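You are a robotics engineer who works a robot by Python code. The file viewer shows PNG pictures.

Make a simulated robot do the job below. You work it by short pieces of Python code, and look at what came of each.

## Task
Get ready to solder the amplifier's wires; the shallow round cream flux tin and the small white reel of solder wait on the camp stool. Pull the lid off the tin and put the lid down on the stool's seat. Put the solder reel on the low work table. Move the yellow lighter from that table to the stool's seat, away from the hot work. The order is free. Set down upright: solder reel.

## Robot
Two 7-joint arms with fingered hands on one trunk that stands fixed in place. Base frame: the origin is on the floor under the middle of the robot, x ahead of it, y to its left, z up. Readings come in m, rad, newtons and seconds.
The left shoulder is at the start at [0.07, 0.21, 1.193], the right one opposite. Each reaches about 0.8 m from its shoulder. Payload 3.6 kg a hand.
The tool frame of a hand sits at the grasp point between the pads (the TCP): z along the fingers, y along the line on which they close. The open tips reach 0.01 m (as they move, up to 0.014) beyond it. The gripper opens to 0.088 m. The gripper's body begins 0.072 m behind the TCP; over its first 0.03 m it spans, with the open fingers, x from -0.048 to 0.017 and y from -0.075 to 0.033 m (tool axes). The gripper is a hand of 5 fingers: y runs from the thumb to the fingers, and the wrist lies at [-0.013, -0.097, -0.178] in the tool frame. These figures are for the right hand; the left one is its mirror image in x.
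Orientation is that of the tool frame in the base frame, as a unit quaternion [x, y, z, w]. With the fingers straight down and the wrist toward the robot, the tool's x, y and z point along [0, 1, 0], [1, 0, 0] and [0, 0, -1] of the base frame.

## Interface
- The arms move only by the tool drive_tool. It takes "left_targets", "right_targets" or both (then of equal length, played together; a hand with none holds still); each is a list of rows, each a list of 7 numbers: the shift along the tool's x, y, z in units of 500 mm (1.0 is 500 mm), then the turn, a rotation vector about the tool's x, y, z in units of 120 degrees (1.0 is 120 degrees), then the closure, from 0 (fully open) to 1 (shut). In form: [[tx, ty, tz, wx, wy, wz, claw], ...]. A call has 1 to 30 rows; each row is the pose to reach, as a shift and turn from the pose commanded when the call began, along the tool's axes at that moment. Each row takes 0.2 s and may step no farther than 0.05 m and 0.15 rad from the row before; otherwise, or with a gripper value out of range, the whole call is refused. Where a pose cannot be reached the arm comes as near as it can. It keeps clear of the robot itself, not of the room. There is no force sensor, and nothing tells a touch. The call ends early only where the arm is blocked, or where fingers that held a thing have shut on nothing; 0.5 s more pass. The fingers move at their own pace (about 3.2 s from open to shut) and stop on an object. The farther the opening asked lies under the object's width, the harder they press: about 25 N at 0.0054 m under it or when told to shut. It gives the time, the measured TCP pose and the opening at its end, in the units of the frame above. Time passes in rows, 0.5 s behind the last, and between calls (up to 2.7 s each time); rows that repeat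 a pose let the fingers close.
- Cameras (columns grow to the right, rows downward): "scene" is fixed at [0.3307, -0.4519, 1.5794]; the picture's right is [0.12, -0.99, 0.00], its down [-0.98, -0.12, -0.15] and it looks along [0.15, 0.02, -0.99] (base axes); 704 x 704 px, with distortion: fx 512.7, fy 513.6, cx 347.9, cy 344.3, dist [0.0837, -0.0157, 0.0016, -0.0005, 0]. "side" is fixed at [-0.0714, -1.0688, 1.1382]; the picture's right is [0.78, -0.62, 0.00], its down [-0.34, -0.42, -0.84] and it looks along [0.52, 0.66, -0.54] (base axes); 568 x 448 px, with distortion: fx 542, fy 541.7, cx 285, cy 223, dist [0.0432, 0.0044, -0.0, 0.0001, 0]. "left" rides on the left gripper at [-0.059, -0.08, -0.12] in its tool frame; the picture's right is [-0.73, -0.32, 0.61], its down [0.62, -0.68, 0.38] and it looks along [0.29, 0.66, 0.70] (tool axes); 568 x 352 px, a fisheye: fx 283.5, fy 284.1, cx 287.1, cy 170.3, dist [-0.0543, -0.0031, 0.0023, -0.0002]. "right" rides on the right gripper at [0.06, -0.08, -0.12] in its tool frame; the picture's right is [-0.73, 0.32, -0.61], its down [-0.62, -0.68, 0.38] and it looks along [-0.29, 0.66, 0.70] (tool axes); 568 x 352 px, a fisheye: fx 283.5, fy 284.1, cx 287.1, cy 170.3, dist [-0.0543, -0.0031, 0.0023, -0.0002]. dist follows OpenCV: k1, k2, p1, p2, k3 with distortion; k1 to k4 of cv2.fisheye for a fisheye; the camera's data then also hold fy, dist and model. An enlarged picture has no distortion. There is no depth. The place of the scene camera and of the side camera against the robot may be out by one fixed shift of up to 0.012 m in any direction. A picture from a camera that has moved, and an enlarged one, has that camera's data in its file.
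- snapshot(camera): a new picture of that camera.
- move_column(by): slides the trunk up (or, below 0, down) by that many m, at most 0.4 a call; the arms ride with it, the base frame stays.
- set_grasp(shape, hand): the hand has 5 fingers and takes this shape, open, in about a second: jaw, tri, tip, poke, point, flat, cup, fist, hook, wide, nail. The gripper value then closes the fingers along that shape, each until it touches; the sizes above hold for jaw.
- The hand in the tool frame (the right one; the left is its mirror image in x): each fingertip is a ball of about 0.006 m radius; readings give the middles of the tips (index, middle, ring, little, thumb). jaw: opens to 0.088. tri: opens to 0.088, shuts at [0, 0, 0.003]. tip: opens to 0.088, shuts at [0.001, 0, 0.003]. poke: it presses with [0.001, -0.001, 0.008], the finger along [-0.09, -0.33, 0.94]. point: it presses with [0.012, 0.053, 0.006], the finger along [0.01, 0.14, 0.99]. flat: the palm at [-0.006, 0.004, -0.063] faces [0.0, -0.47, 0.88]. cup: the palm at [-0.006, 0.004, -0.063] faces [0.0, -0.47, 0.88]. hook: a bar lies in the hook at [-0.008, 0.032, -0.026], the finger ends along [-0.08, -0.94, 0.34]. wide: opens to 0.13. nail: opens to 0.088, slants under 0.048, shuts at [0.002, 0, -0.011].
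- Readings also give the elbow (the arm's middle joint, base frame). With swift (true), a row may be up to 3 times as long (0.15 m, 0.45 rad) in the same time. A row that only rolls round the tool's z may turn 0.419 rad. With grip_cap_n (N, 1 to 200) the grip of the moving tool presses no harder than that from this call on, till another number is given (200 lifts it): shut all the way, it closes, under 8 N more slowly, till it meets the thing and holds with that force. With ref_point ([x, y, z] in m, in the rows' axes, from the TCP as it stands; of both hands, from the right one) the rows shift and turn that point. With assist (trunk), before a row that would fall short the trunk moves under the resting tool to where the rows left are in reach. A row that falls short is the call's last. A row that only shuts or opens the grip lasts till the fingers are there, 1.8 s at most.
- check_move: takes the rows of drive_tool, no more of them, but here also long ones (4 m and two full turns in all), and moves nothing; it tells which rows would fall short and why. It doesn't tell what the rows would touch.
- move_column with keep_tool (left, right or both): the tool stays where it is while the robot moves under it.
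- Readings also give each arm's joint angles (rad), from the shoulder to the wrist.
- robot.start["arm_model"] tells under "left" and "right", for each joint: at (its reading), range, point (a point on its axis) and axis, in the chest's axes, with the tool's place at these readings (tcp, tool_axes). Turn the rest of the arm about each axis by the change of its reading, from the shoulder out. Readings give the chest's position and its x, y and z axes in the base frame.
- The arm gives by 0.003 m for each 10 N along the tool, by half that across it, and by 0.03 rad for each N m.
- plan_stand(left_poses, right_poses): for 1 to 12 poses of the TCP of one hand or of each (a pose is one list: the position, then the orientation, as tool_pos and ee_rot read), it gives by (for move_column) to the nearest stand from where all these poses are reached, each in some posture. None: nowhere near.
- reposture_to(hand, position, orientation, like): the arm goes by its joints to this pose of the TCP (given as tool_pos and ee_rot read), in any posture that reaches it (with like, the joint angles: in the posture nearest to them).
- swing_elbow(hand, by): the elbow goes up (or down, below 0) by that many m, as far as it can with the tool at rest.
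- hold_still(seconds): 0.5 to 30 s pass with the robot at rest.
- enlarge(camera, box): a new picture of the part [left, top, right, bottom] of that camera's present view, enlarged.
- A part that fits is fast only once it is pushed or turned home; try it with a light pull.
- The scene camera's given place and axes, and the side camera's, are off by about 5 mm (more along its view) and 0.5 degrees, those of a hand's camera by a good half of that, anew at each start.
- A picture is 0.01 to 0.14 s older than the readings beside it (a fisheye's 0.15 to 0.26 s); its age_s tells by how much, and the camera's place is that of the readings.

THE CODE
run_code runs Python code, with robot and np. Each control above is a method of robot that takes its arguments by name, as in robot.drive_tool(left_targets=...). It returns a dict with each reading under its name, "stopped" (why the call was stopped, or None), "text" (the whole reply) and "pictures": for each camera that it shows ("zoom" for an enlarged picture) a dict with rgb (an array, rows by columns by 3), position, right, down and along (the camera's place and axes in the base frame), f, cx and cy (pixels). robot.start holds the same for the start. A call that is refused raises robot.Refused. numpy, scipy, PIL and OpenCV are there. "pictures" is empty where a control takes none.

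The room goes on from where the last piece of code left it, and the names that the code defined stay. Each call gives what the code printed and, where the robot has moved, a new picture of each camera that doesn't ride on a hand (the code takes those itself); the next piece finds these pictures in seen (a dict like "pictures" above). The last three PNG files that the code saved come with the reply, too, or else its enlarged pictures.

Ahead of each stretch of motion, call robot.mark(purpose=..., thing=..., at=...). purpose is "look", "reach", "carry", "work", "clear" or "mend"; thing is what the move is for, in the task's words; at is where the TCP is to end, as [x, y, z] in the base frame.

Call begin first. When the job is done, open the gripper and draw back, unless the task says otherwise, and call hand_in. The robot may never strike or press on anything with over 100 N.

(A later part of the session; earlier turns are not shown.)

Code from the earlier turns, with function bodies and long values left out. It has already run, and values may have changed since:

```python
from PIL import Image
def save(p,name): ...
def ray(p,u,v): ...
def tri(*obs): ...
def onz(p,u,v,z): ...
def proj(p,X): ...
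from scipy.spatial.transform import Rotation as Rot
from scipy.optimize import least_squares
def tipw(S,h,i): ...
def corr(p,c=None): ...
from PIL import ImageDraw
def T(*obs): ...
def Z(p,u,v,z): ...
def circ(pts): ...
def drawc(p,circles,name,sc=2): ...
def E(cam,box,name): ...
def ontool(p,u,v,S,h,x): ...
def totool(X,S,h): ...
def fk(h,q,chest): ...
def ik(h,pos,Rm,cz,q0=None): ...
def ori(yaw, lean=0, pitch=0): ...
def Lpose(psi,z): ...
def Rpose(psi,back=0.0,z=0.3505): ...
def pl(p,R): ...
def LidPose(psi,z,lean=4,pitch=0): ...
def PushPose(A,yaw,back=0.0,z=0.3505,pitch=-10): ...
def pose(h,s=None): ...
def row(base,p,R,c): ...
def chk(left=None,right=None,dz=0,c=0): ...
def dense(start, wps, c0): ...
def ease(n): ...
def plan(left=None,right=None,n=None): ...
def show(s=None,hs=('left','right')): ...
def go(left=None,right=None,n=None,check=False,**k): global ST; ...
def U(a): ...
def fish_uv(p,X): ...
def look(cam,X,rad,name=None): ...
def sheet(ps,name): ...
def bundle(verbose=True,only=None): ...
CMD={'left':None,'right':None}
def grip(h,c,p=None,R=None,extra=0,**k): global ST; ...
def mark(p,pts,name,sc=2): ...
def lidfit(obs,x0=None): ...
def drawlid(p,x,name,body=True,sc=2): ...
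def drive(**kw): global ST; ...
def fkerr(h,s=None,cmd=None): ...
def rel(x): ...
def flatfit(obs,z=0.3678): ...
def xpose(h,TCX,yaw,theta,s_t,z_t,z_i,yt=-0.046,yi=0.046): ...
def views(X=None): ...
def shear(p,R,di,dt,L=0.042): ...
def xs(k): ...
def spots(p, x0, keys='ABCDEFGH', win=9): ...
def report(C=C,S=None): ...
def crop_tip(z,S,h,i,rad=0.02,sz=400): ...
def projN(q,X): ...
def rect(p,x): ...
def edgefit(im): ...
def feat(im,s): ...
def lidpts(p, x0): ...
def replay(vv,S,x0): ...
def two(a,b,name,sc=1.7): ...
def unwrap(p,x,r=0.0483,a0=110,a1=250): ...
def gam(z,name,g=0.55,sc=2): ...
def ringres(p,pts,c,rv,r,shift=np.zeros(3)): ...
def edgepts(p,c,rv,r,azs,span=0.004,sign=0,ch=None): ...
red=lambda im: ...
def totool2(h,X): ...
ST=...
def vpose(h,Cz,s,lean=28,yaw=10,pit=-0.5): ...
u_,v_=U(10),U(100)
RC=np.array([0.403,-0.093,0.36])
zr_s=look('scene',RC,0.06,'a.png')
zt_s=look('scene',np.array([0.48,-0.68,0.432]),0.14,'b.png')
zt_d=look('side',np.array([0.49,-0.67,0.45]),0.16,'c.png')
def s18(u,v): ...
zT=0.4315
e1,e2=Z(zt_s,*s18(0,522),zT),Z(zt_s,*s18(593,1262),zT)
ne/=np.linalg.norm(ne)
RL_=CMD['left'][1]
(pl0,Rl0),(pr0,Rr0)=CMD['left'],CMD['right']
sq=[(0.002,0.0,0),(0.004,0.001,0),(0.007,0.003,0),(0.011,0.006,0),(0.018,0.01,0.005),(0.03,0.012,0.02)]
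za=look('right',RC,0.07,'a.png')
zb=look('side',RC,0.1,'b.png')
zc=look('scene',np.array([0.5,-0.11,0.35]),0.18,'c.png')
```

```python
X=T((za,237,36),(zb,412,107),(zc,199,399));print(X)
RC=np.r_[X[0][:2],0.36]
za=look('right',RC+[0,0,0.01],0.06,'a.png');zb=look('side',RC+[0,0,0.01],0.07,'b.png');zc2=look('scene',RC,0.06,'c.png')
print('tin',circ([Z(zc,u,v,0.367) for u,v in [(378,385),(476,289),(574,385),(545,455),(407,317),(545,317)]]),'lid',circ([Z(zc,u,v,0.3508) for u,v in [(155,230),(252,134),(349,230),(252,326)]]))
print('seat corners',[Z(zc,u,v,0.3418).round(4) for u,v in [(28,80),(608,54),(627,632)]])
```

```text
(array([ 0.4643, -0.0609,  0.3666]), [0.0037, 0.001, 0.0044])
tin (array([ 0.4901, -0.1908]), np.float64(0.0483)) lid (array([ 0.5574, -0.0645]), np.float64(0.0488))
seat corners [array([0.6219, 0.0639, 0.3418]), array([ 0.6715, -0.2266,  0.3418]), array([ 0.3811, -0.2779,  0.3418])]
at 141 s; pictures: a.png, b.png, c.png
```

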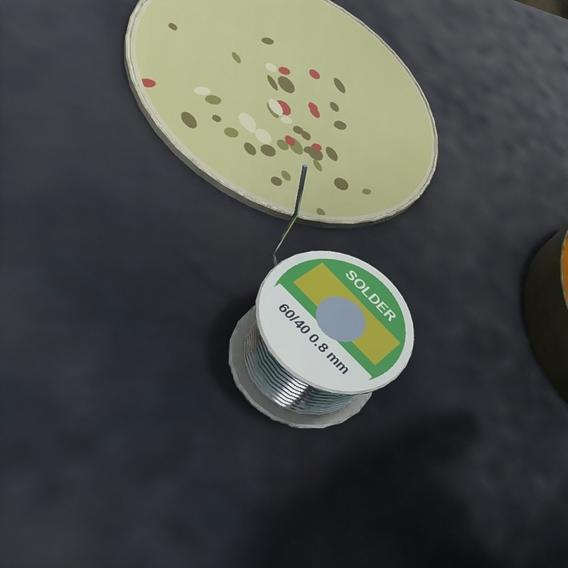

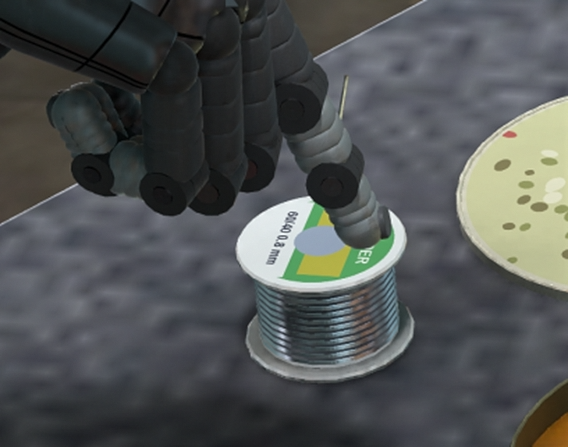

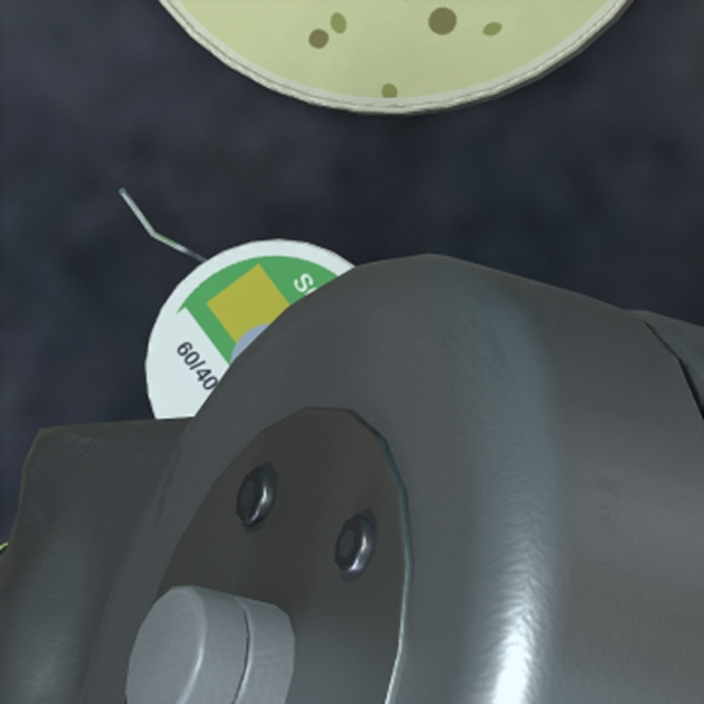

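```python
X=T((za,342,319),(zb,320,243));print(X,Z(za,342,319,0.3685),circ([Z(zc2,u,v,0.3685) for u,v in [(146,367),(272,239),(183,276),(156,417),(350,262)]]))
print('tail',T((za,305,167),(zb,346,77),(zc2,122,190)))
cR=(X[0][:2]+Z(za,342,319,0.3685)[:2]+circ([Z(zc2,u,v,0.3685) for u,v in [(146,367),(272,239),(183,276),(156,417),(350,262)]])[0])/3;print(cR)
RCg=np.r_[cR,0.361];RRl=ori(-30)
robot.mark(purpose='reach',thing='solder reel',at=RCg.round(4).tolist())
go(right=[(RCg+[-0.01,-0.008,0.045],ori(-31),0.15,3),(RCg+[0,0,0.025],RRl,0.25,2)],grip_cap_n=15)
S46=ST;RC=np.r_[cR,0.36];za=look('right',RC+[0,0,0.012],0.06,'a.png');zb=look('side',RC+[0,0,0.015],0.07,'b.png');zl=look('left',RC+[0,0,0.015],0.07,'c.png')
```

```text
(array([ 0.4621, -0.0638,  0.3671]), [0.0007, 0.0007]) [ 0.4605 -0.063   0.3685] (array([ 0.4633, -0.0641]), np.float64(0.0202))
tail (array([ 0.484 , -0.0449,  0.3963]), [0.001, 0.0006, 0.0005])
[ 0.46196667 -0.06363333]
t 142.9 stopped None chest [0.003, 0.0004, 0.7878]
right [0.4623, -0.0615, 0.3872] [0.866, 0.499, 0.0, 0.001] open 0.0641 q [1.578, 0.145, -2.349, 1.803, 0.853, -1.306, 2.524] elbow [0.3781, -0.2354, 0.7714]
   err mm [0.3 2.1 1.2] rot [-0.002 -0.001 -0.002]
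   tips tool [[0.0005, 0.0336, 0.0037], [-0.0086, -0.0033, -0.0397], [-0.0213, -0.0056, -0.0469], [-0.0297, -0.0076, -0.0525], [0.0004, -0.0365, 0.0032]]
   tips world [[0.4916, -0.0779, 0.3836], [0.4551, -0.0672, 0.4269], [0.4467, -0.077, 0.4341], [0.4408, -0.0833, 0.4397], [0.4309, -0.0429, 0.3839]]
at 143 s; pictures: scene, side, a.png, b.png, c.png
```

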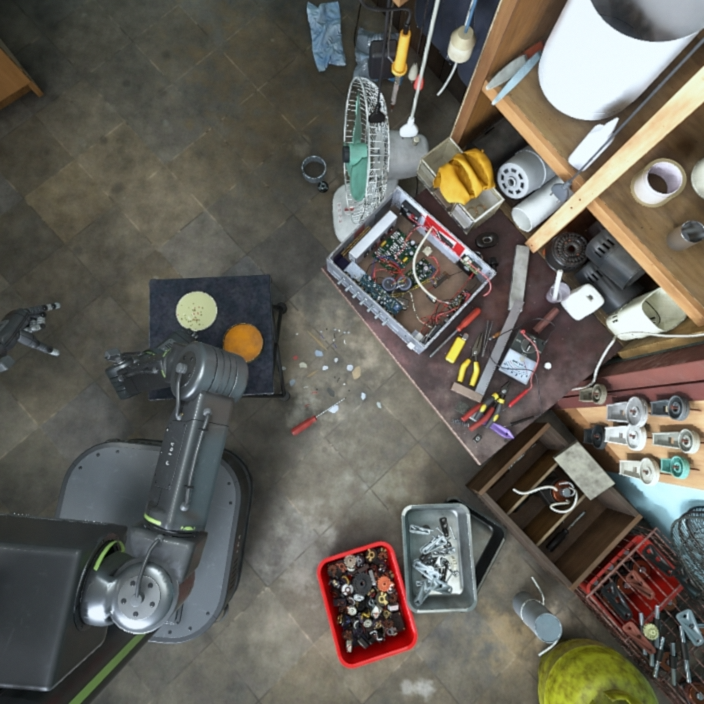

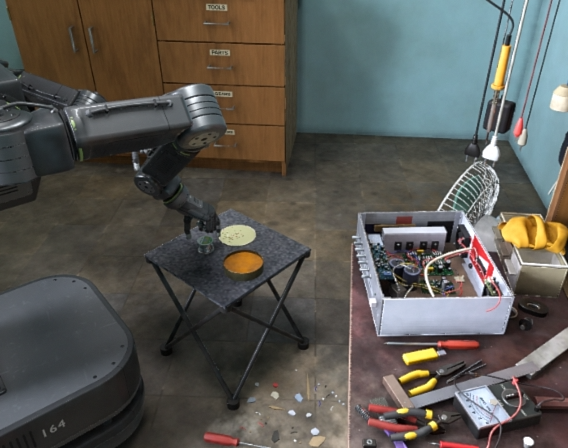

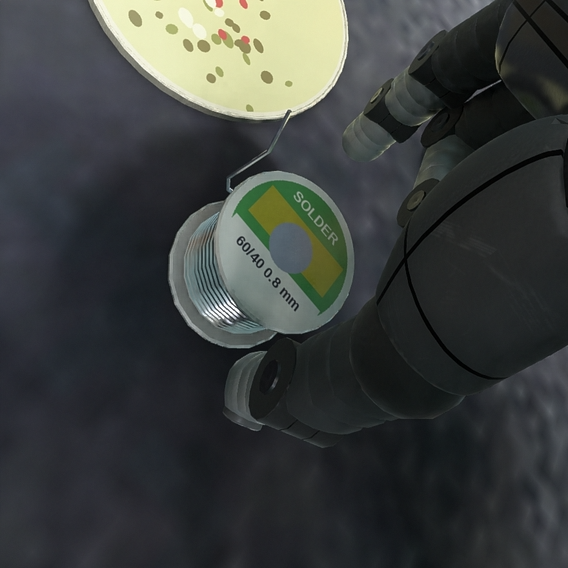

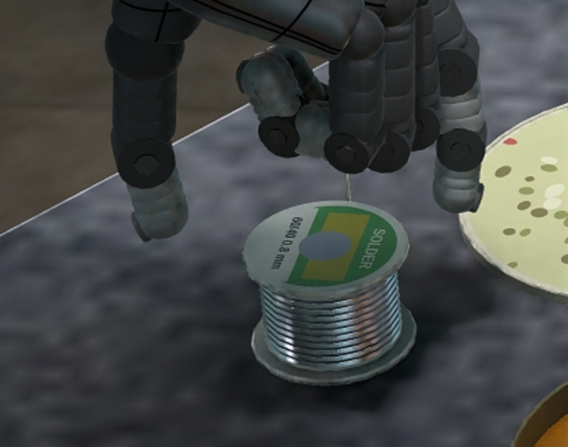

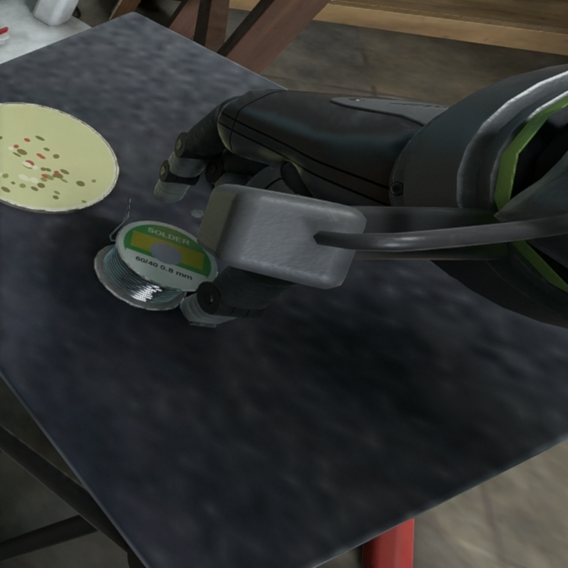

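```python
Xr=T((za,290,248),(zb,325,246));Xt=T((za,248,392),(zb,159,214));Xi=T((za,361,144),(zb,456,192));print(Xr,Xt,Xi,Z(za,290,248,0.3683))
print('reel in tool',totool2('right',Xr[0]),totool2('right',Z(za,290,248,0.3683)),'thumb',totool2('right',Xt[0]),'index',totool2('right',Xi[0]))
tgt=(Xr[0]+Z(za,290,248,0.3683))/2;d=tgt-pose('right')[0];d[2]=0;print(d)
if np.linalg.norm(d)<0.005:
    pg=CMD['right'][0]+d;pg[2]=0.3615
    drive(right=[(pg+[0,0,0.014],RRl,0.25),(pg+[0,0,0.004],RRl,0.27),(pg,RRl,0.33),(pg,RRl,1.0)],grip_cap_n=15)
    S47=ST
    if 0.025<ST['right_opening']<0.05:
        robot.mark(purpose='carry',thing='solder reel',at=[0.461,-0.649,0.452])
        drive(right=[(pg+[0,0,0.008],RRl,1.0),(pg+[0,-0.002,0.028],RRl,1.0)])
S48=ST;P_=pose('right')[0];za=look('right',P_,0.06,'a.png');zb=look('side',P_,0.07,'b.png');zl=look('left',P_,0.07,'c.png')
```

```text
(array([ 0.4632, -0.0632,  0.3674]), [0.0001, 0.0001]) (array([ 0.4296, -0.0429,  0.3802]), [0.0002, 0.0002]) (array([ 0.4907, -0.0799,  0.38  ]), [0.001, 0.001]) [ 0.4628 -0.0625  0.3683]
reel in tool [-0.001   0.0016  0.0198] [-0.0006  0.0009  0.0189] thumb [-0.0003 -0.0376  0.0069] index [-0.0017  0.0338  0.0073]
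[ 0.0007  -0.00135  0.     ]
t 146.5 stopped None chest [0.0031, 0.0004, 0.7881]
right [0.4613, -0.0628, 0.3624] [0.866, 0.5, 0.0, 0.001] open 0.0268 q [1.499, 0.148, -2.346, 1.744, 0.798, -1.304, 2.515] elbow [0.3734, -0.2326, 0.7468]
   err mm [-1.4  2.2  0.9] rot [-0.002 -0.001  0.   ]
   tips tool [[0.0001, 0.017, 0.0041], [-0.0073, -0.0014, -0.0487], [-0.0216, -0.0047, -0.0542], [-0.0307, -0.005, -0.0588], [-0.0002, -0.0242, 0.0034]]
   tips world [[0.4761, -0.0712, 0.3583], [0.4564, -0.0683, 0.4111], [0.4464, -0.0791, 0.4166], [0.4416, -0.0868, 0.4212], [0.4402, -0.0509, 0.359]]
t 147.5 stopped None chest [0.0031, 0.0004, 0.7881]
right [0.459, -0.0659, 0.3908] [0.866, 0.499, 0.0, 0.001] open 0.0265 q [1.56, 0.185, -2.313, 1.827, 0.827, -1.342, 2.501] elbow [0.3759, -0.2449, 0.7628]
   err mm [-3.7  1.1  1.3] rot [-0.002 -0.001 -0.002]
   tips tool [[-0.0006, 0.0164, 0.003], [-0.0073, -0.0014, -0.0487], [-0.0208, -0.004, -0.055], [-0.0307, -0.005, -0.0588], [0.0004, -0.0243, 0.0031]]
   tips world [[0.4729, -0.0746, 0.3878], [0.4541, -0.0714, 0.4395], [0.4451, -0.0818, 0.4458], [0.4392, -0.0899, 0.4496], [0.4382, -0.0534, 0.3877]]
at 148 s; pictures: scene, side, a.png, b.png, c.png
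```

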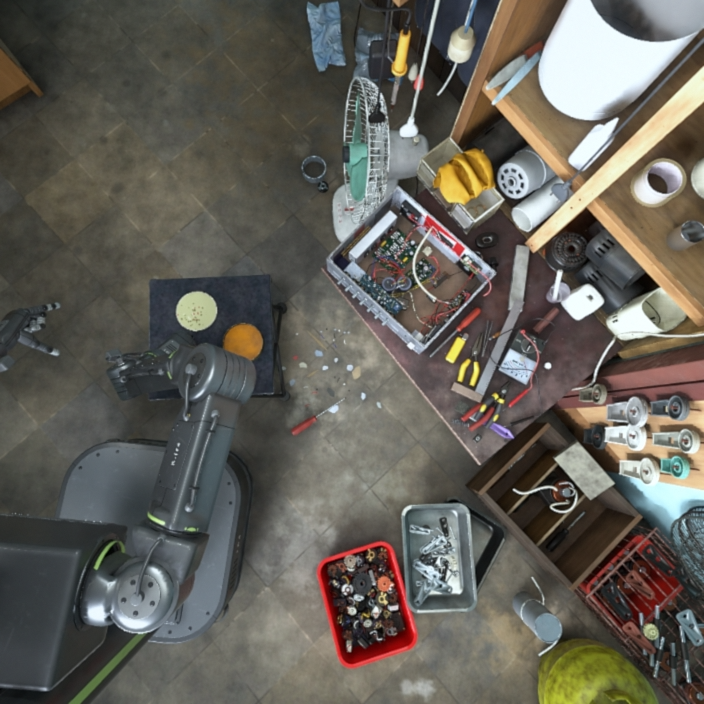

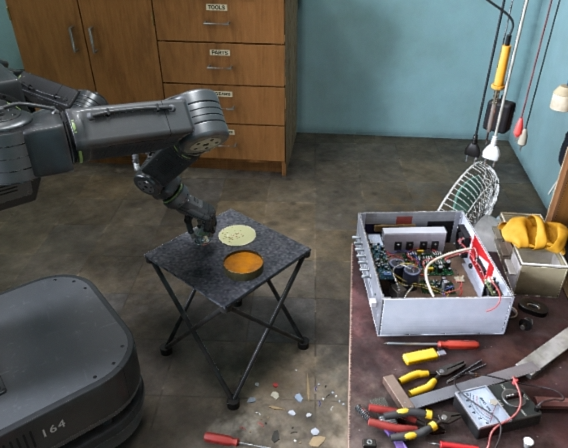

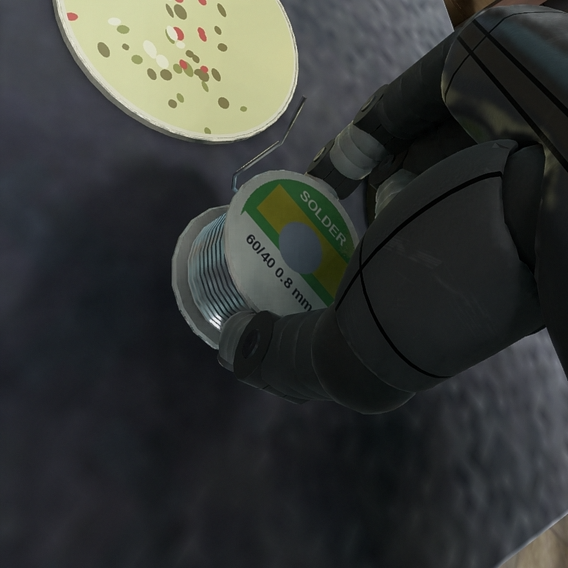

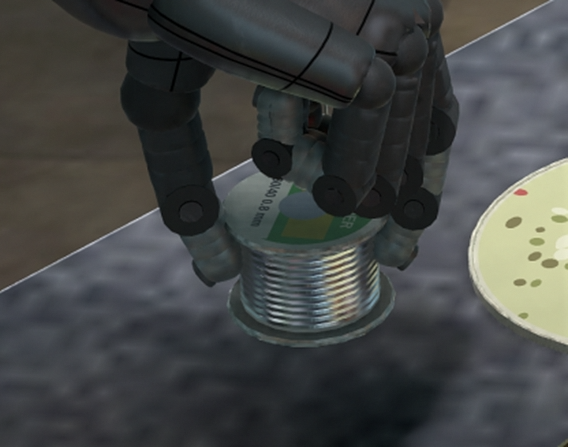

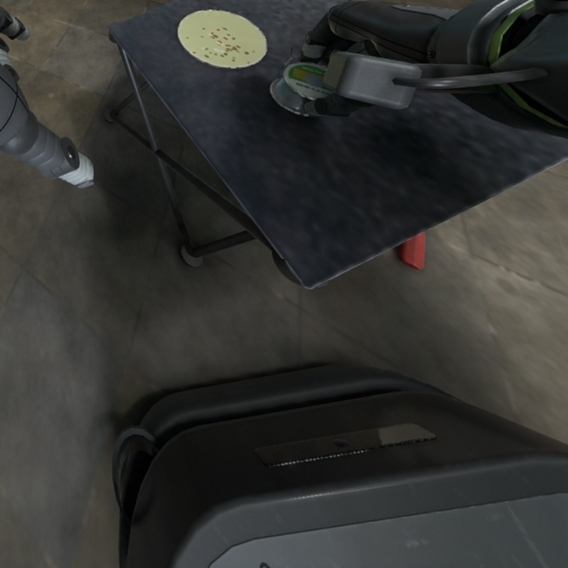

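```python
def reelfit(obs,x0):
    def f(y):
        n=Rot.from_rotvec([y[3],y[4],0]).apply([0,0,1])
        return np.concatenate([ringres(p,pts,y[:3]-n*d,y[3:5],0.0203,np.r_[y[5:8]] if p['cam']!='right' else np.zeros(3)) for p,d,pts in obs]+[y[5:8]*100])
    st=[2e-4]*3+[4e-3]*2+[2e-4]*3
    s=least_squares(f,np.r_[x0,0.01,0.01,1e-4,1e-4,1e-4],x_scale=0.01,jac=lambda y:np.array([(f(y+e)-f(y-e))/(2*e.sum()) for e in np.diag(st)]).T)
    print('reel top',s.x[:3].round(4),'tilt',np.degrees(s.x[3:5]).round(1),'shift',s.x[5:].round(4),'res',np.abs(s.fun).max().round(2));return s.x
yr=reelfit([(za,0.0005,[(224,232),(232,201),(250,179),(280,169),(310,176),(340,200),(228,265),(243,297)]),(za,0.025,[(172,272),(177,238),(192,217),(215,207),(178,303),(195,331),(216,348)]),(zb,0.025,[(229,305),(242,330),(275,345),(315,347),(355,339),(385,321),(396,297)]),(zb,0.001,[(224,208),(240,235),(290,252),(340,249),(370,234),(245,178)])],T((za,301,248),(zb,303,203))[0])
print(T((za,301,248),(zb,303,203)),totool2('right',yr[:3]))
```

```text
reel top [ 0.4563 -0.0603  0.4011] tilt [-0.5  3.4] shift [-0.0029 -0.0117  0.0011] res 1.53
(array([ 0.4571, -0.063 ,  0.3977]), [0.0001, 0.0001]) [ 0.0035 -0.0051 -0.0104]
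at 148 s; pictures: none, as the robot has not moved
```

```python
ct=T((za,301,248),(zb,303,203))[0]
obs=[(za,0.0005,[(224,232),(232,201),(250,179),(280,169),(310,176),(340,200),(228,265),(243,297)]),(za,0.025,[(172,272),(177,238),(192,217),(215,207),(178,303),(195,331),(216,348)]),(zb,0.025,[(229,305),(242,330),(275,345),(315,347),(355,339),(385,321),(396,297)]),(zb,0.001,[(224,208),(240,235),(290,252),(340,249),(370,234)])]
def f(y):
    n=Rot.from_rotvec([y[3],y[4],0]).apply([0,0,1]);return np.concatenate([ringres(p,pts,y[:3]-n*d*(1+y[5]),y[3:5],0.0203) for p,d,pts in obs]+[(y[:3]-ct)*1000])
s=least_squares(f,np.r_[ct,0.01,0.01,0.01],x_scale=0.01,jac=lambda y:np.array([(f(y+e)-f(y-e))/(2*e.sum()) for e in np.diag([2e-4]*3+[4e-3]*3)]).T)
print(s.x[:3].round(4),np.degrees(s.x[3:5]).round(1),s.x[5],s.fun.round(1))
pn,Rn=pose('right');n_t=Rn.T@Rot.from_rotvec([*s.x[3:5],0]).apply([0,0,1]);top_t=Rn.T@(s.x[:3]-pn);bot_t=top_t-0.0258*n_t;print(n_t,top_t,bot_t)
```

```text
[ 0.4578 -0.0631  0.3973] [-0.8  1.7] 0.1344994232659349 [-0.2  0.   0.1  0.1 -0.1 -0.4 -0.4 -0.4  0.3 -0.3 -0.4  0.1  0.3  0.1
 -0.2 -0.2 -0.1 -0.2 -0.  -0.1  0.   0.2  0.5  0.9  0.  -0.6 -0.1  0.7
 -0.1 -0.4]
[ 0.02568898  0.02131183 -0.99944279] [ 0.00181775 -0.00242038 -0.00649251] [ 0.00115497 -0.00297022  0.01929312]
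at 148 s; pictures: none, as the robot has not moved
```

```python
Rp=ori(-40);nw=Rp@n_t;Rp=Rot.from_rotvec(np.cross(nw,[0,0,1])*0.8).as_matrix()@Rp
PL=np.array([0.461,-0.649,0.4315]);pp=PL-Rp@(top_t-0.0272*n_t);print(pp)
robot.mark(purpose='carry',thing='solder reel',at=pp.round(4).tolist())
go(right=[(np.array([0.455,-0.13,0.44]),ori(-30),1.0,2),(np.array([0.435,-0.40,0.49]),ori(-34),1.0),(np.array([0.44,-0.60,0.49]),ori(-39),1.0),(pp+[0,0,0.012],Rp,1.0,2.5)])
S49=ST;P_=pose('right')[0];za=look('right',P_-[0,0,0.01],0.07,'a.png');zb=look('side',P_-[0,0,0.01],0.07,'b.png');zc=look('scene',P_,0.09,'c.png')
```

```text
[ 0.46203499 -0.65188466  0.45221311]
t 152.4 stopped None chest [0.0022, -0.0008, 0.7857]
right [0.4622, -0.6507, 0.4654] [0.906, 0.424, 0.012, 0.003] open 0.0271 q [1.646, 1.471, -2.149, 1.292, 1.185, -0.546, 0.874] elbow [0.1276, -0.5133, 0.7717]
   err mm [0.2 1.2 1.2] rot [-0.     0.002  0.003]
   tips tool [[-0.0006, 0.0164, 0.003], [-0.0073, -0.0014, -0.0487], [-0.0208, -0.004, -0.055], [-0.0307, -0.005, -0.0588], [-0.0006, -0.0236, 0.002]]
   tips world [[0.4745, -0.6617, 0.4626], [0.4553, -0.6556, 0.5139], [0.4445, -0.6644, 0.5199], [0.4373, -0.6713, 0.5235], [0.4437, -0.636, 0.463]]
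at 152 s; pictures: scene, side, a.png, b.png, c.png
```

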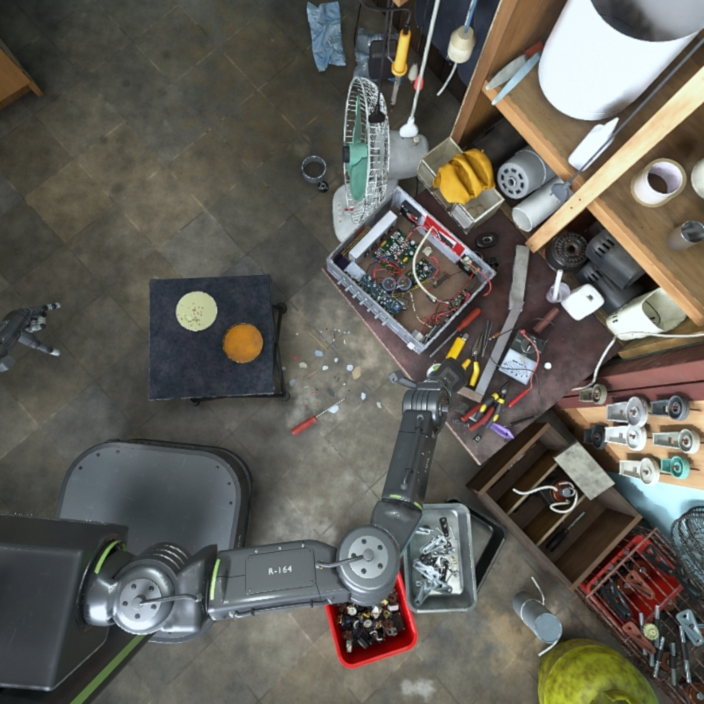

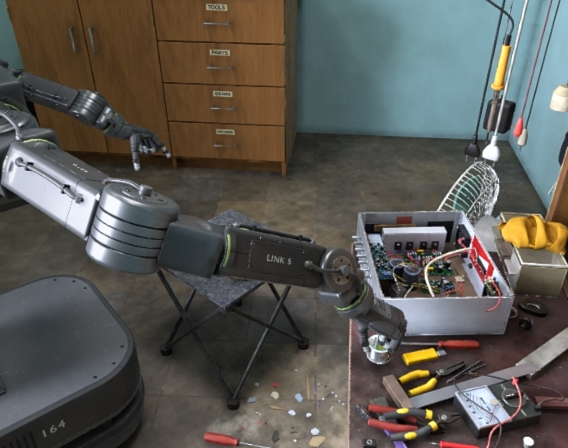

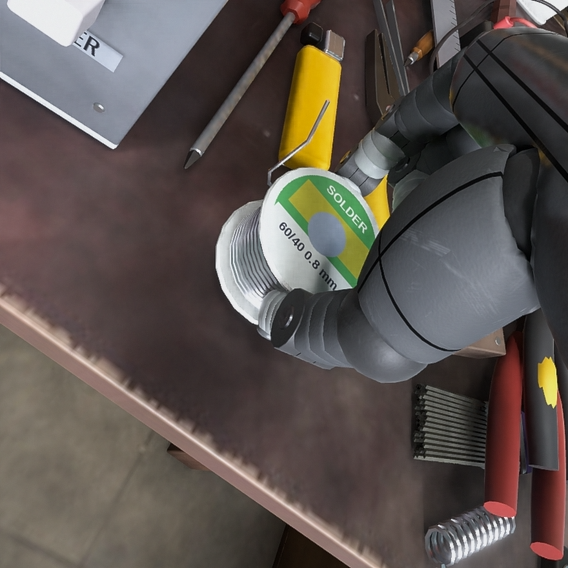

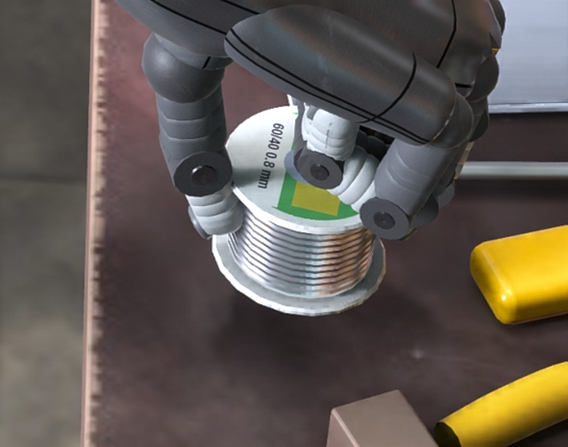

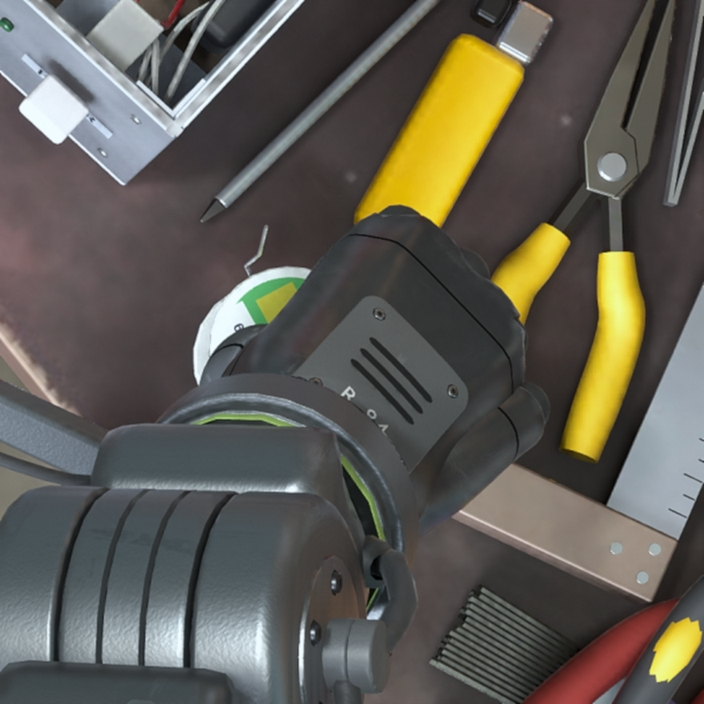

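```python
for nm,o in dict(sd=[(za,185,171),(zc,200,222)],amp=[(za,115,149),(zc,123,185)],screw=[(za,99,107),(zc,103,153)],tail=[(za,328,101),(zc,266,226)],head=[(za,345,38),(zc,554,18)],speck=[(za,266,132),(zc,351,176)]).items(): print(nm,T(*o))
pn,Rn=pose('right');ct=pn+Rn@top_t
obs=[(za,0.0005,[(259,222),(266,195),(283,175),(308,167),(335,173),(263,252),(277,280)]),(za,0.025,[(216,258),(221,230),(235,210),(255,201),(222,285),(238,310),(256,325)]),(zb,0.025,[(212,255),(222,283),(255,307),(300,316),(345,310),(375,290),(386,260)]),(zb,0.001,[(236,195),(262,221),(310,233),(355,226),(240,123),(280,105)]),(zc,0.025,[(193,358),(200,325),(220,296)])]
s=least_squares(f,np.r_[ct,0.01,0.01,0.01],x_scale=0.01,jac=lambda y:np.array([(f(y+e)-f(y-e))/(2*e.sum()) for e in np.diag([2e-4]*3+[4e-3]*3)]).T)
print(ct.round(4),s.x[:3].round(4),np.degrees(s.x[3:5]).round(1),s.x[5],np.abs(s.fun).max().round(1),'bottom z',s.x[2]-0.025*(1+s.x[5]))
# hand shape: knuckle discs in the tool frame
for nm,o in dict(thumb_ip=[(za,287,322),(zb,203,177)]).items(): print(nm,T(*o))
```

```text
sd (array([ 0.4965, -0.6274,  0.4298]), [0.0011, 0.0011])
amp (array([ 0.5049, -0.6067,  0.4264]), [0.0006, 0.0006])
screw (array([ 0.5102, -0.5981,  0.4438]), [0.0001, 0.0001])
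tail (array([ 0.487 , -0.6328,  0.501 ]), [0.0012, 0.0012])
head (array([ 0.5601, -0.7127,  0.4383]), [0.0009, 0.0009])
speck (array([ 0.5142, -0.6659,  0.4263]), [0.0007, 0.0007])
[ 0.4613 -0.6478  0.4719] [ 0.4608 -0.645   0.4745] [-1.1  2.2] 0.0771454575734149 2.8 bottom z 0.44752145378716207
thumb_ip (array([ 0.4409, -0.6299,  0.4717]), [0.0016, 0.0016])
at 152 s; pictures: none, as the robot has not moved
```

```python
obs=[o for o in obs if o[0]['cam']!='right']+[(zc,0.0005,[(210,335),(222,303),(250,278),(290,267)])]
def f(y):
    n=Rot.from_rotvec([y[3],y[4],0]).apply([0,0,1]);return np.concatenate([ringres(p,pts,y[:3]-n*d*(1+y[5]),y[3:5],0.0203) for p,d,pts in obs]+[(y[:3]-ct)*100])
s=least_squares(f,np.r_[ct,0.01,0.01,0.01],x_scale=0.01,jac=lambda y:np.array([(f(y+e)-f(y-e))/(2*e.sum()) for e in np.diag([2e-4]*3+[4e-3]*3)]).T)
bz=s.x[2]-0.025*(1+s.x[5]);print(s.x[:3].round(4),np.degrees(s.x[3:5]).round(1),s.x[5],np.abs(s.fun).max().round(1),'bottom z',bz)
gap=float(np.clip(bz-0.4315,0.013,0.016))+0.001;print(gap)
p0_=CMD['right'][0]
drive(right=[(p0_-[0,0,gap*k],Rp,1.0) for k in (0.45,0.8,1)])
S50=ST;P_=pose('right')[0];za=look('right',P_-[0,0,0.01],0.07,'a.png');zb=look('side',P_-[0,0,0.01],0.07,'b.png');zc=look('scene',P_,0.09,'c.png')
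```

```text
[ 0.4614 -0.6453  0.4761] [-0.4 -0.5] 0.1624217110876688 0.9 bottom z 0.44704928228854535
0.016549282288545353
t 153.4 stopped None chest [0.002, -0.0005, 0.7858]
right [0.4618, -0.6512, 0.45] [0.906, 0.424, 0.012, 0.004] open 0.0271 q [1.595, 1.44, -2.164, 1.257, 1.183, -0.487, 0.911] elbow [0.133, -0.5105, 0.7708]
   err mm [-0.2  0.7  2.3] rot [-0.002  0.001  0.003]
   tips tool [[-0.0006, 0.0164, 0.003], [-0.0073, -0.0014, -0.0487], [-0.0208, -0.004, -0.055], [-0.0307, -0.005, -0.0588], [-0.0006, -0.0236, 0.002]]
   tips world [[0.4741, -0.6622, 0.4473], [0.4548, -0.6561, 0.4985], [0.444, -0.6648, 0.5045], [0.4368, -0.6717, 0.5081], [0.4434, -0.6365, 0.4476]]
at 153 s; pictures: scene, side, a.png, b.png, c.png
```

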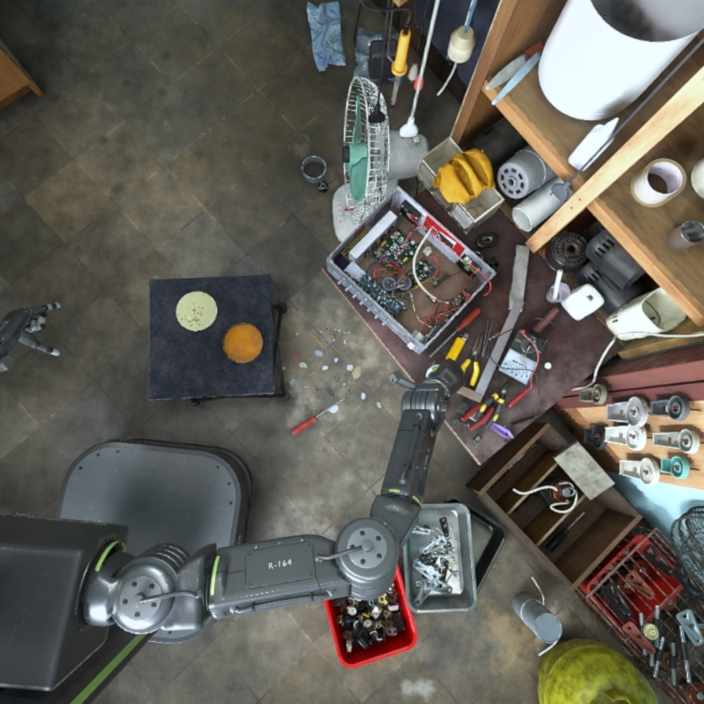

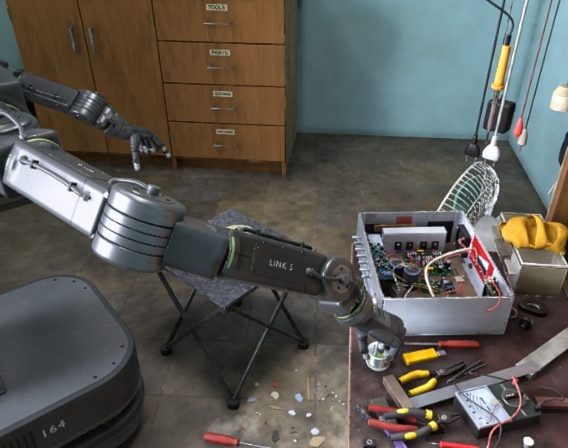

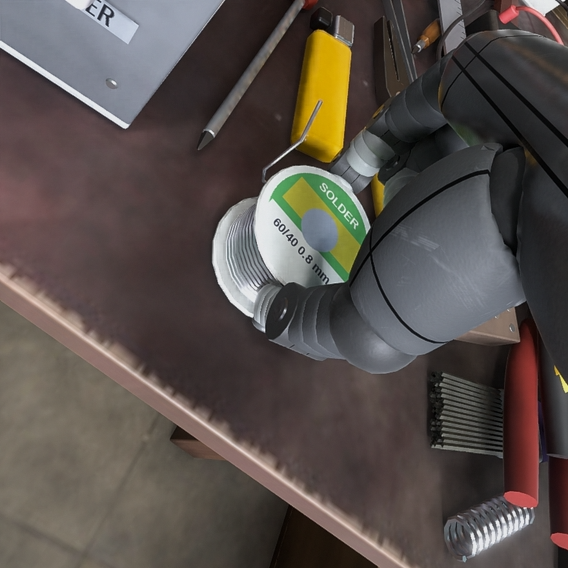

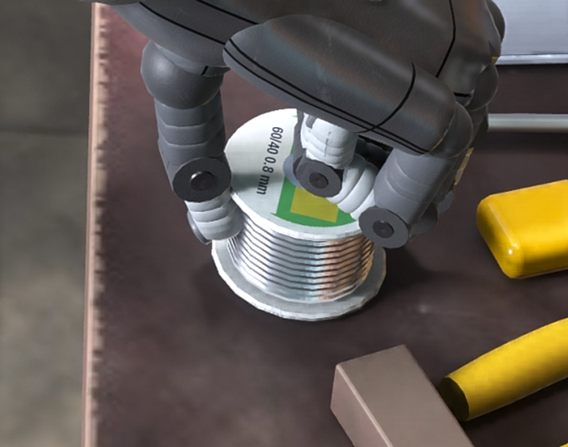

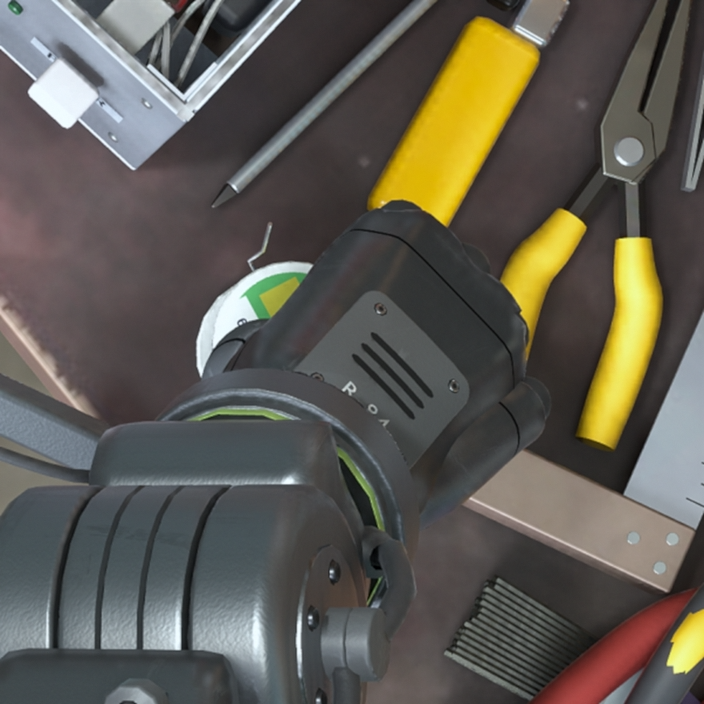

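```python
pL_=robot.snapshot(camera='left')['pictures']['left'];print(fish_uv(pL_,np.array([0.47,-0.61,0.53])))
try:
    zl=look('left',np.array([0.44,-0.61,0.55]),0.16,'a.png')
except Exception as e: print(e);save(pL_,'a.png')
zd=look('side',np.array([0.42,-0.61,0.55]),0.17);gam(zd,'b.png',0.8)
zs=look('scene',np.array([0.42,-0.61,0.55]),0.14);gam(zs,'c.png',0.8,1.5)
```

```text
[639.48696942  82.13355436]
590 is not a number from 0 to 568
at 153 s; pictures: a.png, b.png, c.png
```

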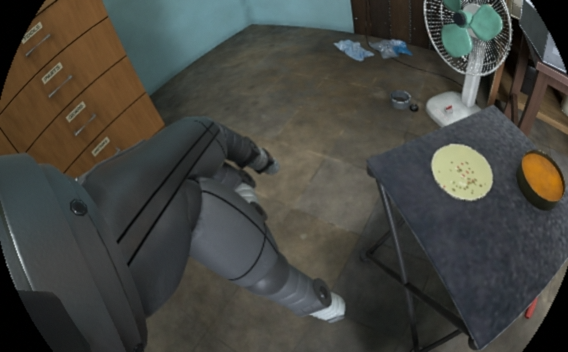

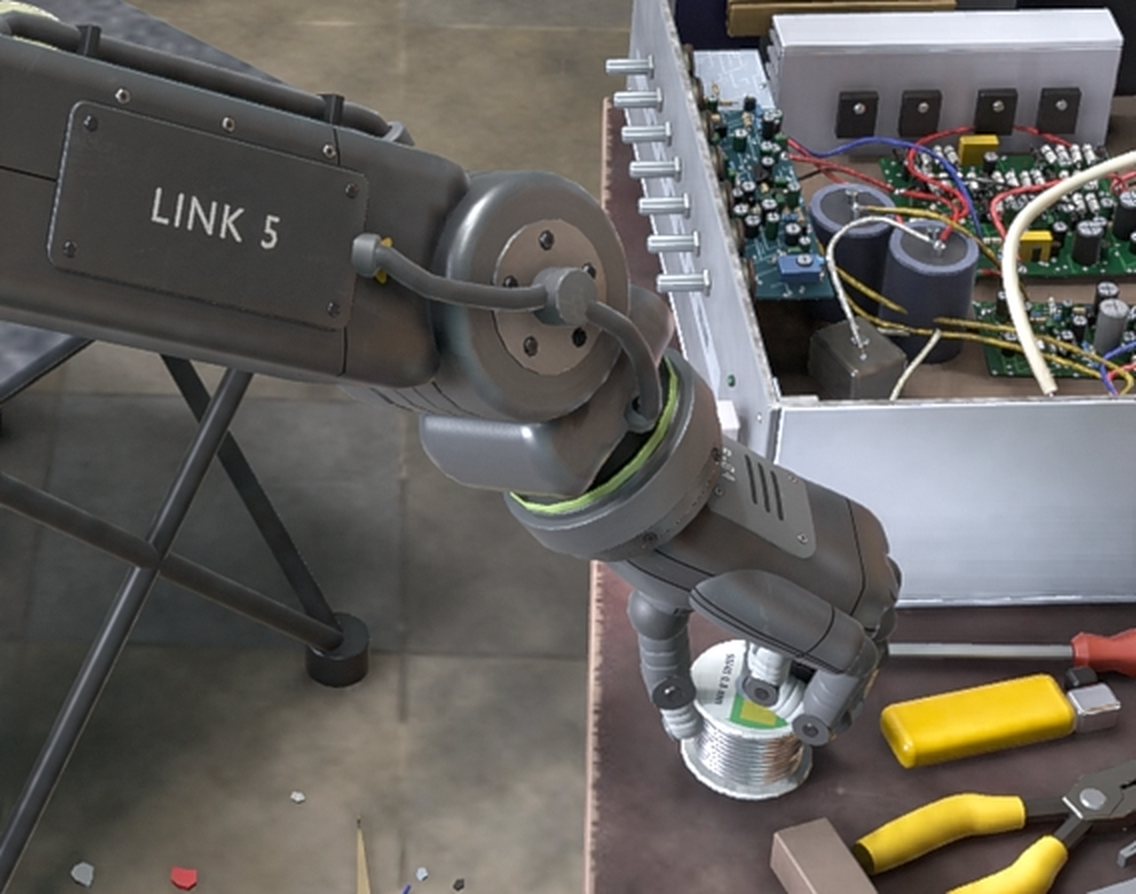

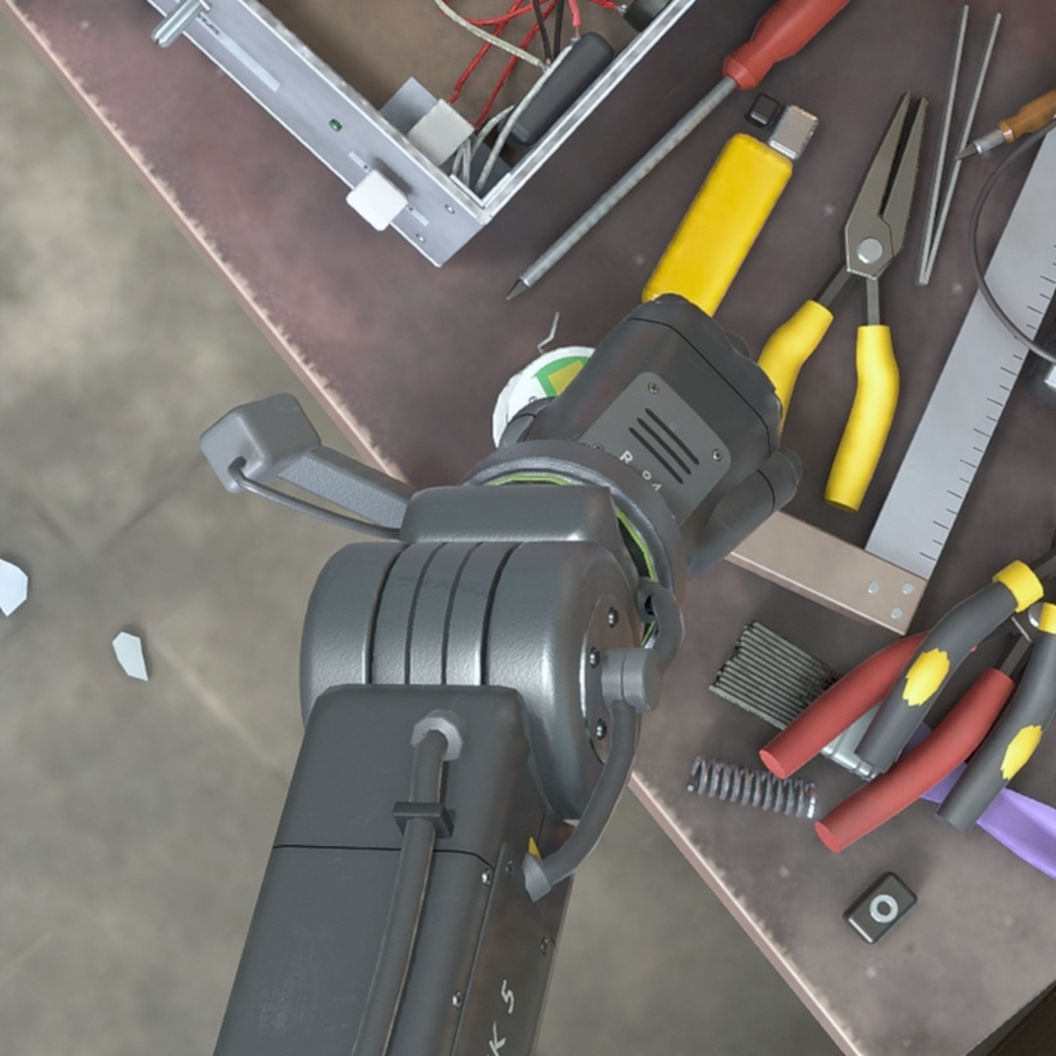

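```python
am=robot.start['arm_model']['right'];print(am)
```

```text
{'at': [-0.85172, 0.8964, 0.36687, 2.09108, 0.69551, -0.69639, 0.30578], 'range': [[-1.15192, 2.96706], [-0.40143, 2.56563], [-2.56563, 2.56563], [0.03491, 2.51327], [-2.86234, 2.86234], [-1.41372, 1.41372], [-3.00197, 3.00197]], 'point': [[0.0693, -0.1403, 0.0004], [0.0693, -0.2082, 0.0005], [0.0261, -0.2801, -0.0372], [-0.0507, -0.4546, -0.1403], [0.0379, -0.4595, -0.181], [0.2261, -0.4212, -0.2294], [0.2592, -0.4213, -0.2733]], 'axis': [[0.0, -1.0, 0.0018], [-0.659, 0.0013, 0.7521], [-0.4696, -0.7818, -0.4102], [0.3119, -0.5816, 0.7513], [0.9501, 0.1935, -0.2447], [0.2415, -0.9528, 0.1841], [0.6022, -0.0016, -0.7984]], 'slides': [False, False, False, False, False, False, False], 'tcp': [0.323, -0.409, -0.4072], 'tool_axes': [[-0.0011, 1.0, -0.0029], [1.0, 0.0011, 0.0004], [0.0004, -0.0029, -1.0]]}
at 153 s; pictures: none, as the robot has not moved
```

```python
TA=np.array(am['tool_axes']);W7=TA@(np.array(am['point'][6])-am['tcp']);A7=TA@np.array(am['axis'][6]);print(W7,A7)
e1_=np.array([1,0,0.]);e2_=np.cross(A7,e1_);tt=np.linspace(0,2*np.pi,72)
def ring(d,r): return W7+d*A7+r*(np.outer(np.cos(tt),e1_)+np.outer(np.sin(tt),e2_))
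def ball(c,r):
    g=np.random.default_rng(0).normal(size=(150,3));return np.array(c)+r*g/np.linalg.norm(g,axis=1)[:,None]
parts={'flange':np.vstack([ring(0.003,0.031),ring(0.018,0.031)]),'block':ring(-0.016,0.038),'thenar':ball([0.0,-0.029,-0.066],0.015),'mcp':ball([0,-0.033,-0.043],0.009),'cam':ball([0.066,-0.09,-0.132],0.02),'wrist':ball([-0.013,-0.097,-0.178],0.048)}
pn,Rn=pose('right')
for z_,nm,sc in((zd,'a.png',2),(zs,'b.png',1.5)):
    gam(z_,nm,0.8,sc);im=Image.open(nm);d=ImageDraw.Draw(im)
    for (k,Pt),col in zip(parts.items(),['red','cyan','yellow','lime','orange','magenta']):
        for u,v in np.array(projN(corr(z_),pn+Pt@Rn.T)).T*sc: d.ellipse([u-1,v-1,u+1,v+1],fill=col)
    im.save(nm)
ca=np.array([0.5042,-0.6051,0.5208]);cb=Z(zt_s,*s18(712,0),0.5208);cc_=Z(zt_s,*s18(0,135),0.5208);print(cb,cc_)
ea=(cb-ca)/np.linalg.norm(cb-ca);eb=(cc_-ca)/np.linalg.norm(cc_-ca)
def clear_amp(p,R):
    o={}
    for k,Pt in parts.items():
        Wp=p+Pt@R.T-ca;q=np.c_[-(Wp@ea),-(Wp@eb),Wp[:,2]];o[k]=round(float((np.linalg.norm(np.maximum(q,0),axis=1)+np.minimum(q.max(1),0)).min()),4)
    return o
LG=np.array([0.5205,-0.684,0.4415])
for yw,le,pi_ in[(-113,0,0),(-113,0,5),(-113,10,4),(-113,20,4),(-108,10,4),(-108,20,4),(-113,10,8)]:
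    print(yw,le,pi_,clear_amp(LG,ori(yw,le,pi_)),chk(right=[(np.array([0.46,-0.66,0.51]),ori(-45)),(LG+[0,0,0.06],ori(yw,le,pi_)),(LG,ori(yw,le,pi_))]).split('\n')[0])
```

```text
[-0.01261813 -0.06375997 -0.13388985] [5.2940000e-05 6.0187888e-01 7.9864552e-01]
[ 0.6012 -0.6771  0.5208] [ 0.5555 -0.5354  0.5208]
-113 0 0 {'flange': 0.0216, 'block': 0.0445, 'thenar': 0.0112, 'mcp': 0.0131, 'cam': 0.0335, 'wrist': 0.0525} right hand would fall short: row 2, 3 (row 2: the arm is stretched; short by 0.007 m and 0.105 rad; no clear posture reaches the last pose from here; with assist the robot looks for a place from which the rows are in reach)
-113 0 5 {'flange': 0.0279, 'block': 0.0531, 'thenar': 0.0171, 'mcp': 0.017, 'cam': 0.0412, 'wrist': 0.0613} right hand would fall short: row 2, 3 (row 2: the arm is stretched; short by 0.009 m and 0.14 rad; no clear posture reaches the last pose from here; with assist the robot looks for a place from which the rows are in reach)
-113 10 4 {'flange': 0.0222, 'block': 0.0465, 'thenar': 0.0184, 'mcp': 0.0178, 'cam': 0.0486, 'wrist': 0.0541} right hand would fall short: row 3 (row 3: the arm is stretched; short by 0.01 m and 0.0 rad; the last pose is in reach with the trunk moved by -0.05 m; with assist the robot looks for a place from which the rows are in reach)
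-113 20 4 {'flange': 0.016, 'block': 0.0425, 'thenar': 0.0206, 'mcp': 0.0193, 'cam': 0.0537, 'wrist': 0.0514} every row is in reach
-108 10 4 {'flange': 0.0222, 'block': 0.0472, 'thenar': 0.02, 'mcp': 0.0192, 'cam': 0.0486, 'wrist': 0.0557} every row is in reach
-108 20 4 {'flange': 0.0177, 'block': 0.045, 'thenar': 0.0231, 'mcp': 0.0212, 'cam': 0.0537, 'wrist': 0.0533} every row is in reach
-113 10 8 {'flange': 0.0269, 'block': 0.0527, 'thenar': 0.0228, 'mcp': 0.0208, 'cam': 0.0541, 'wrist': 0.0599} right hand would fall short: row 3 (row 3: the arm is stretched; short by 0.02 m and 0.0 rad; the last pose is in reach with the trunk moved by -0.05 m; with assist the robot looks for a place from which the rows are in reach)
at 153 s; pictures: scene, side, a.png, b.png
```

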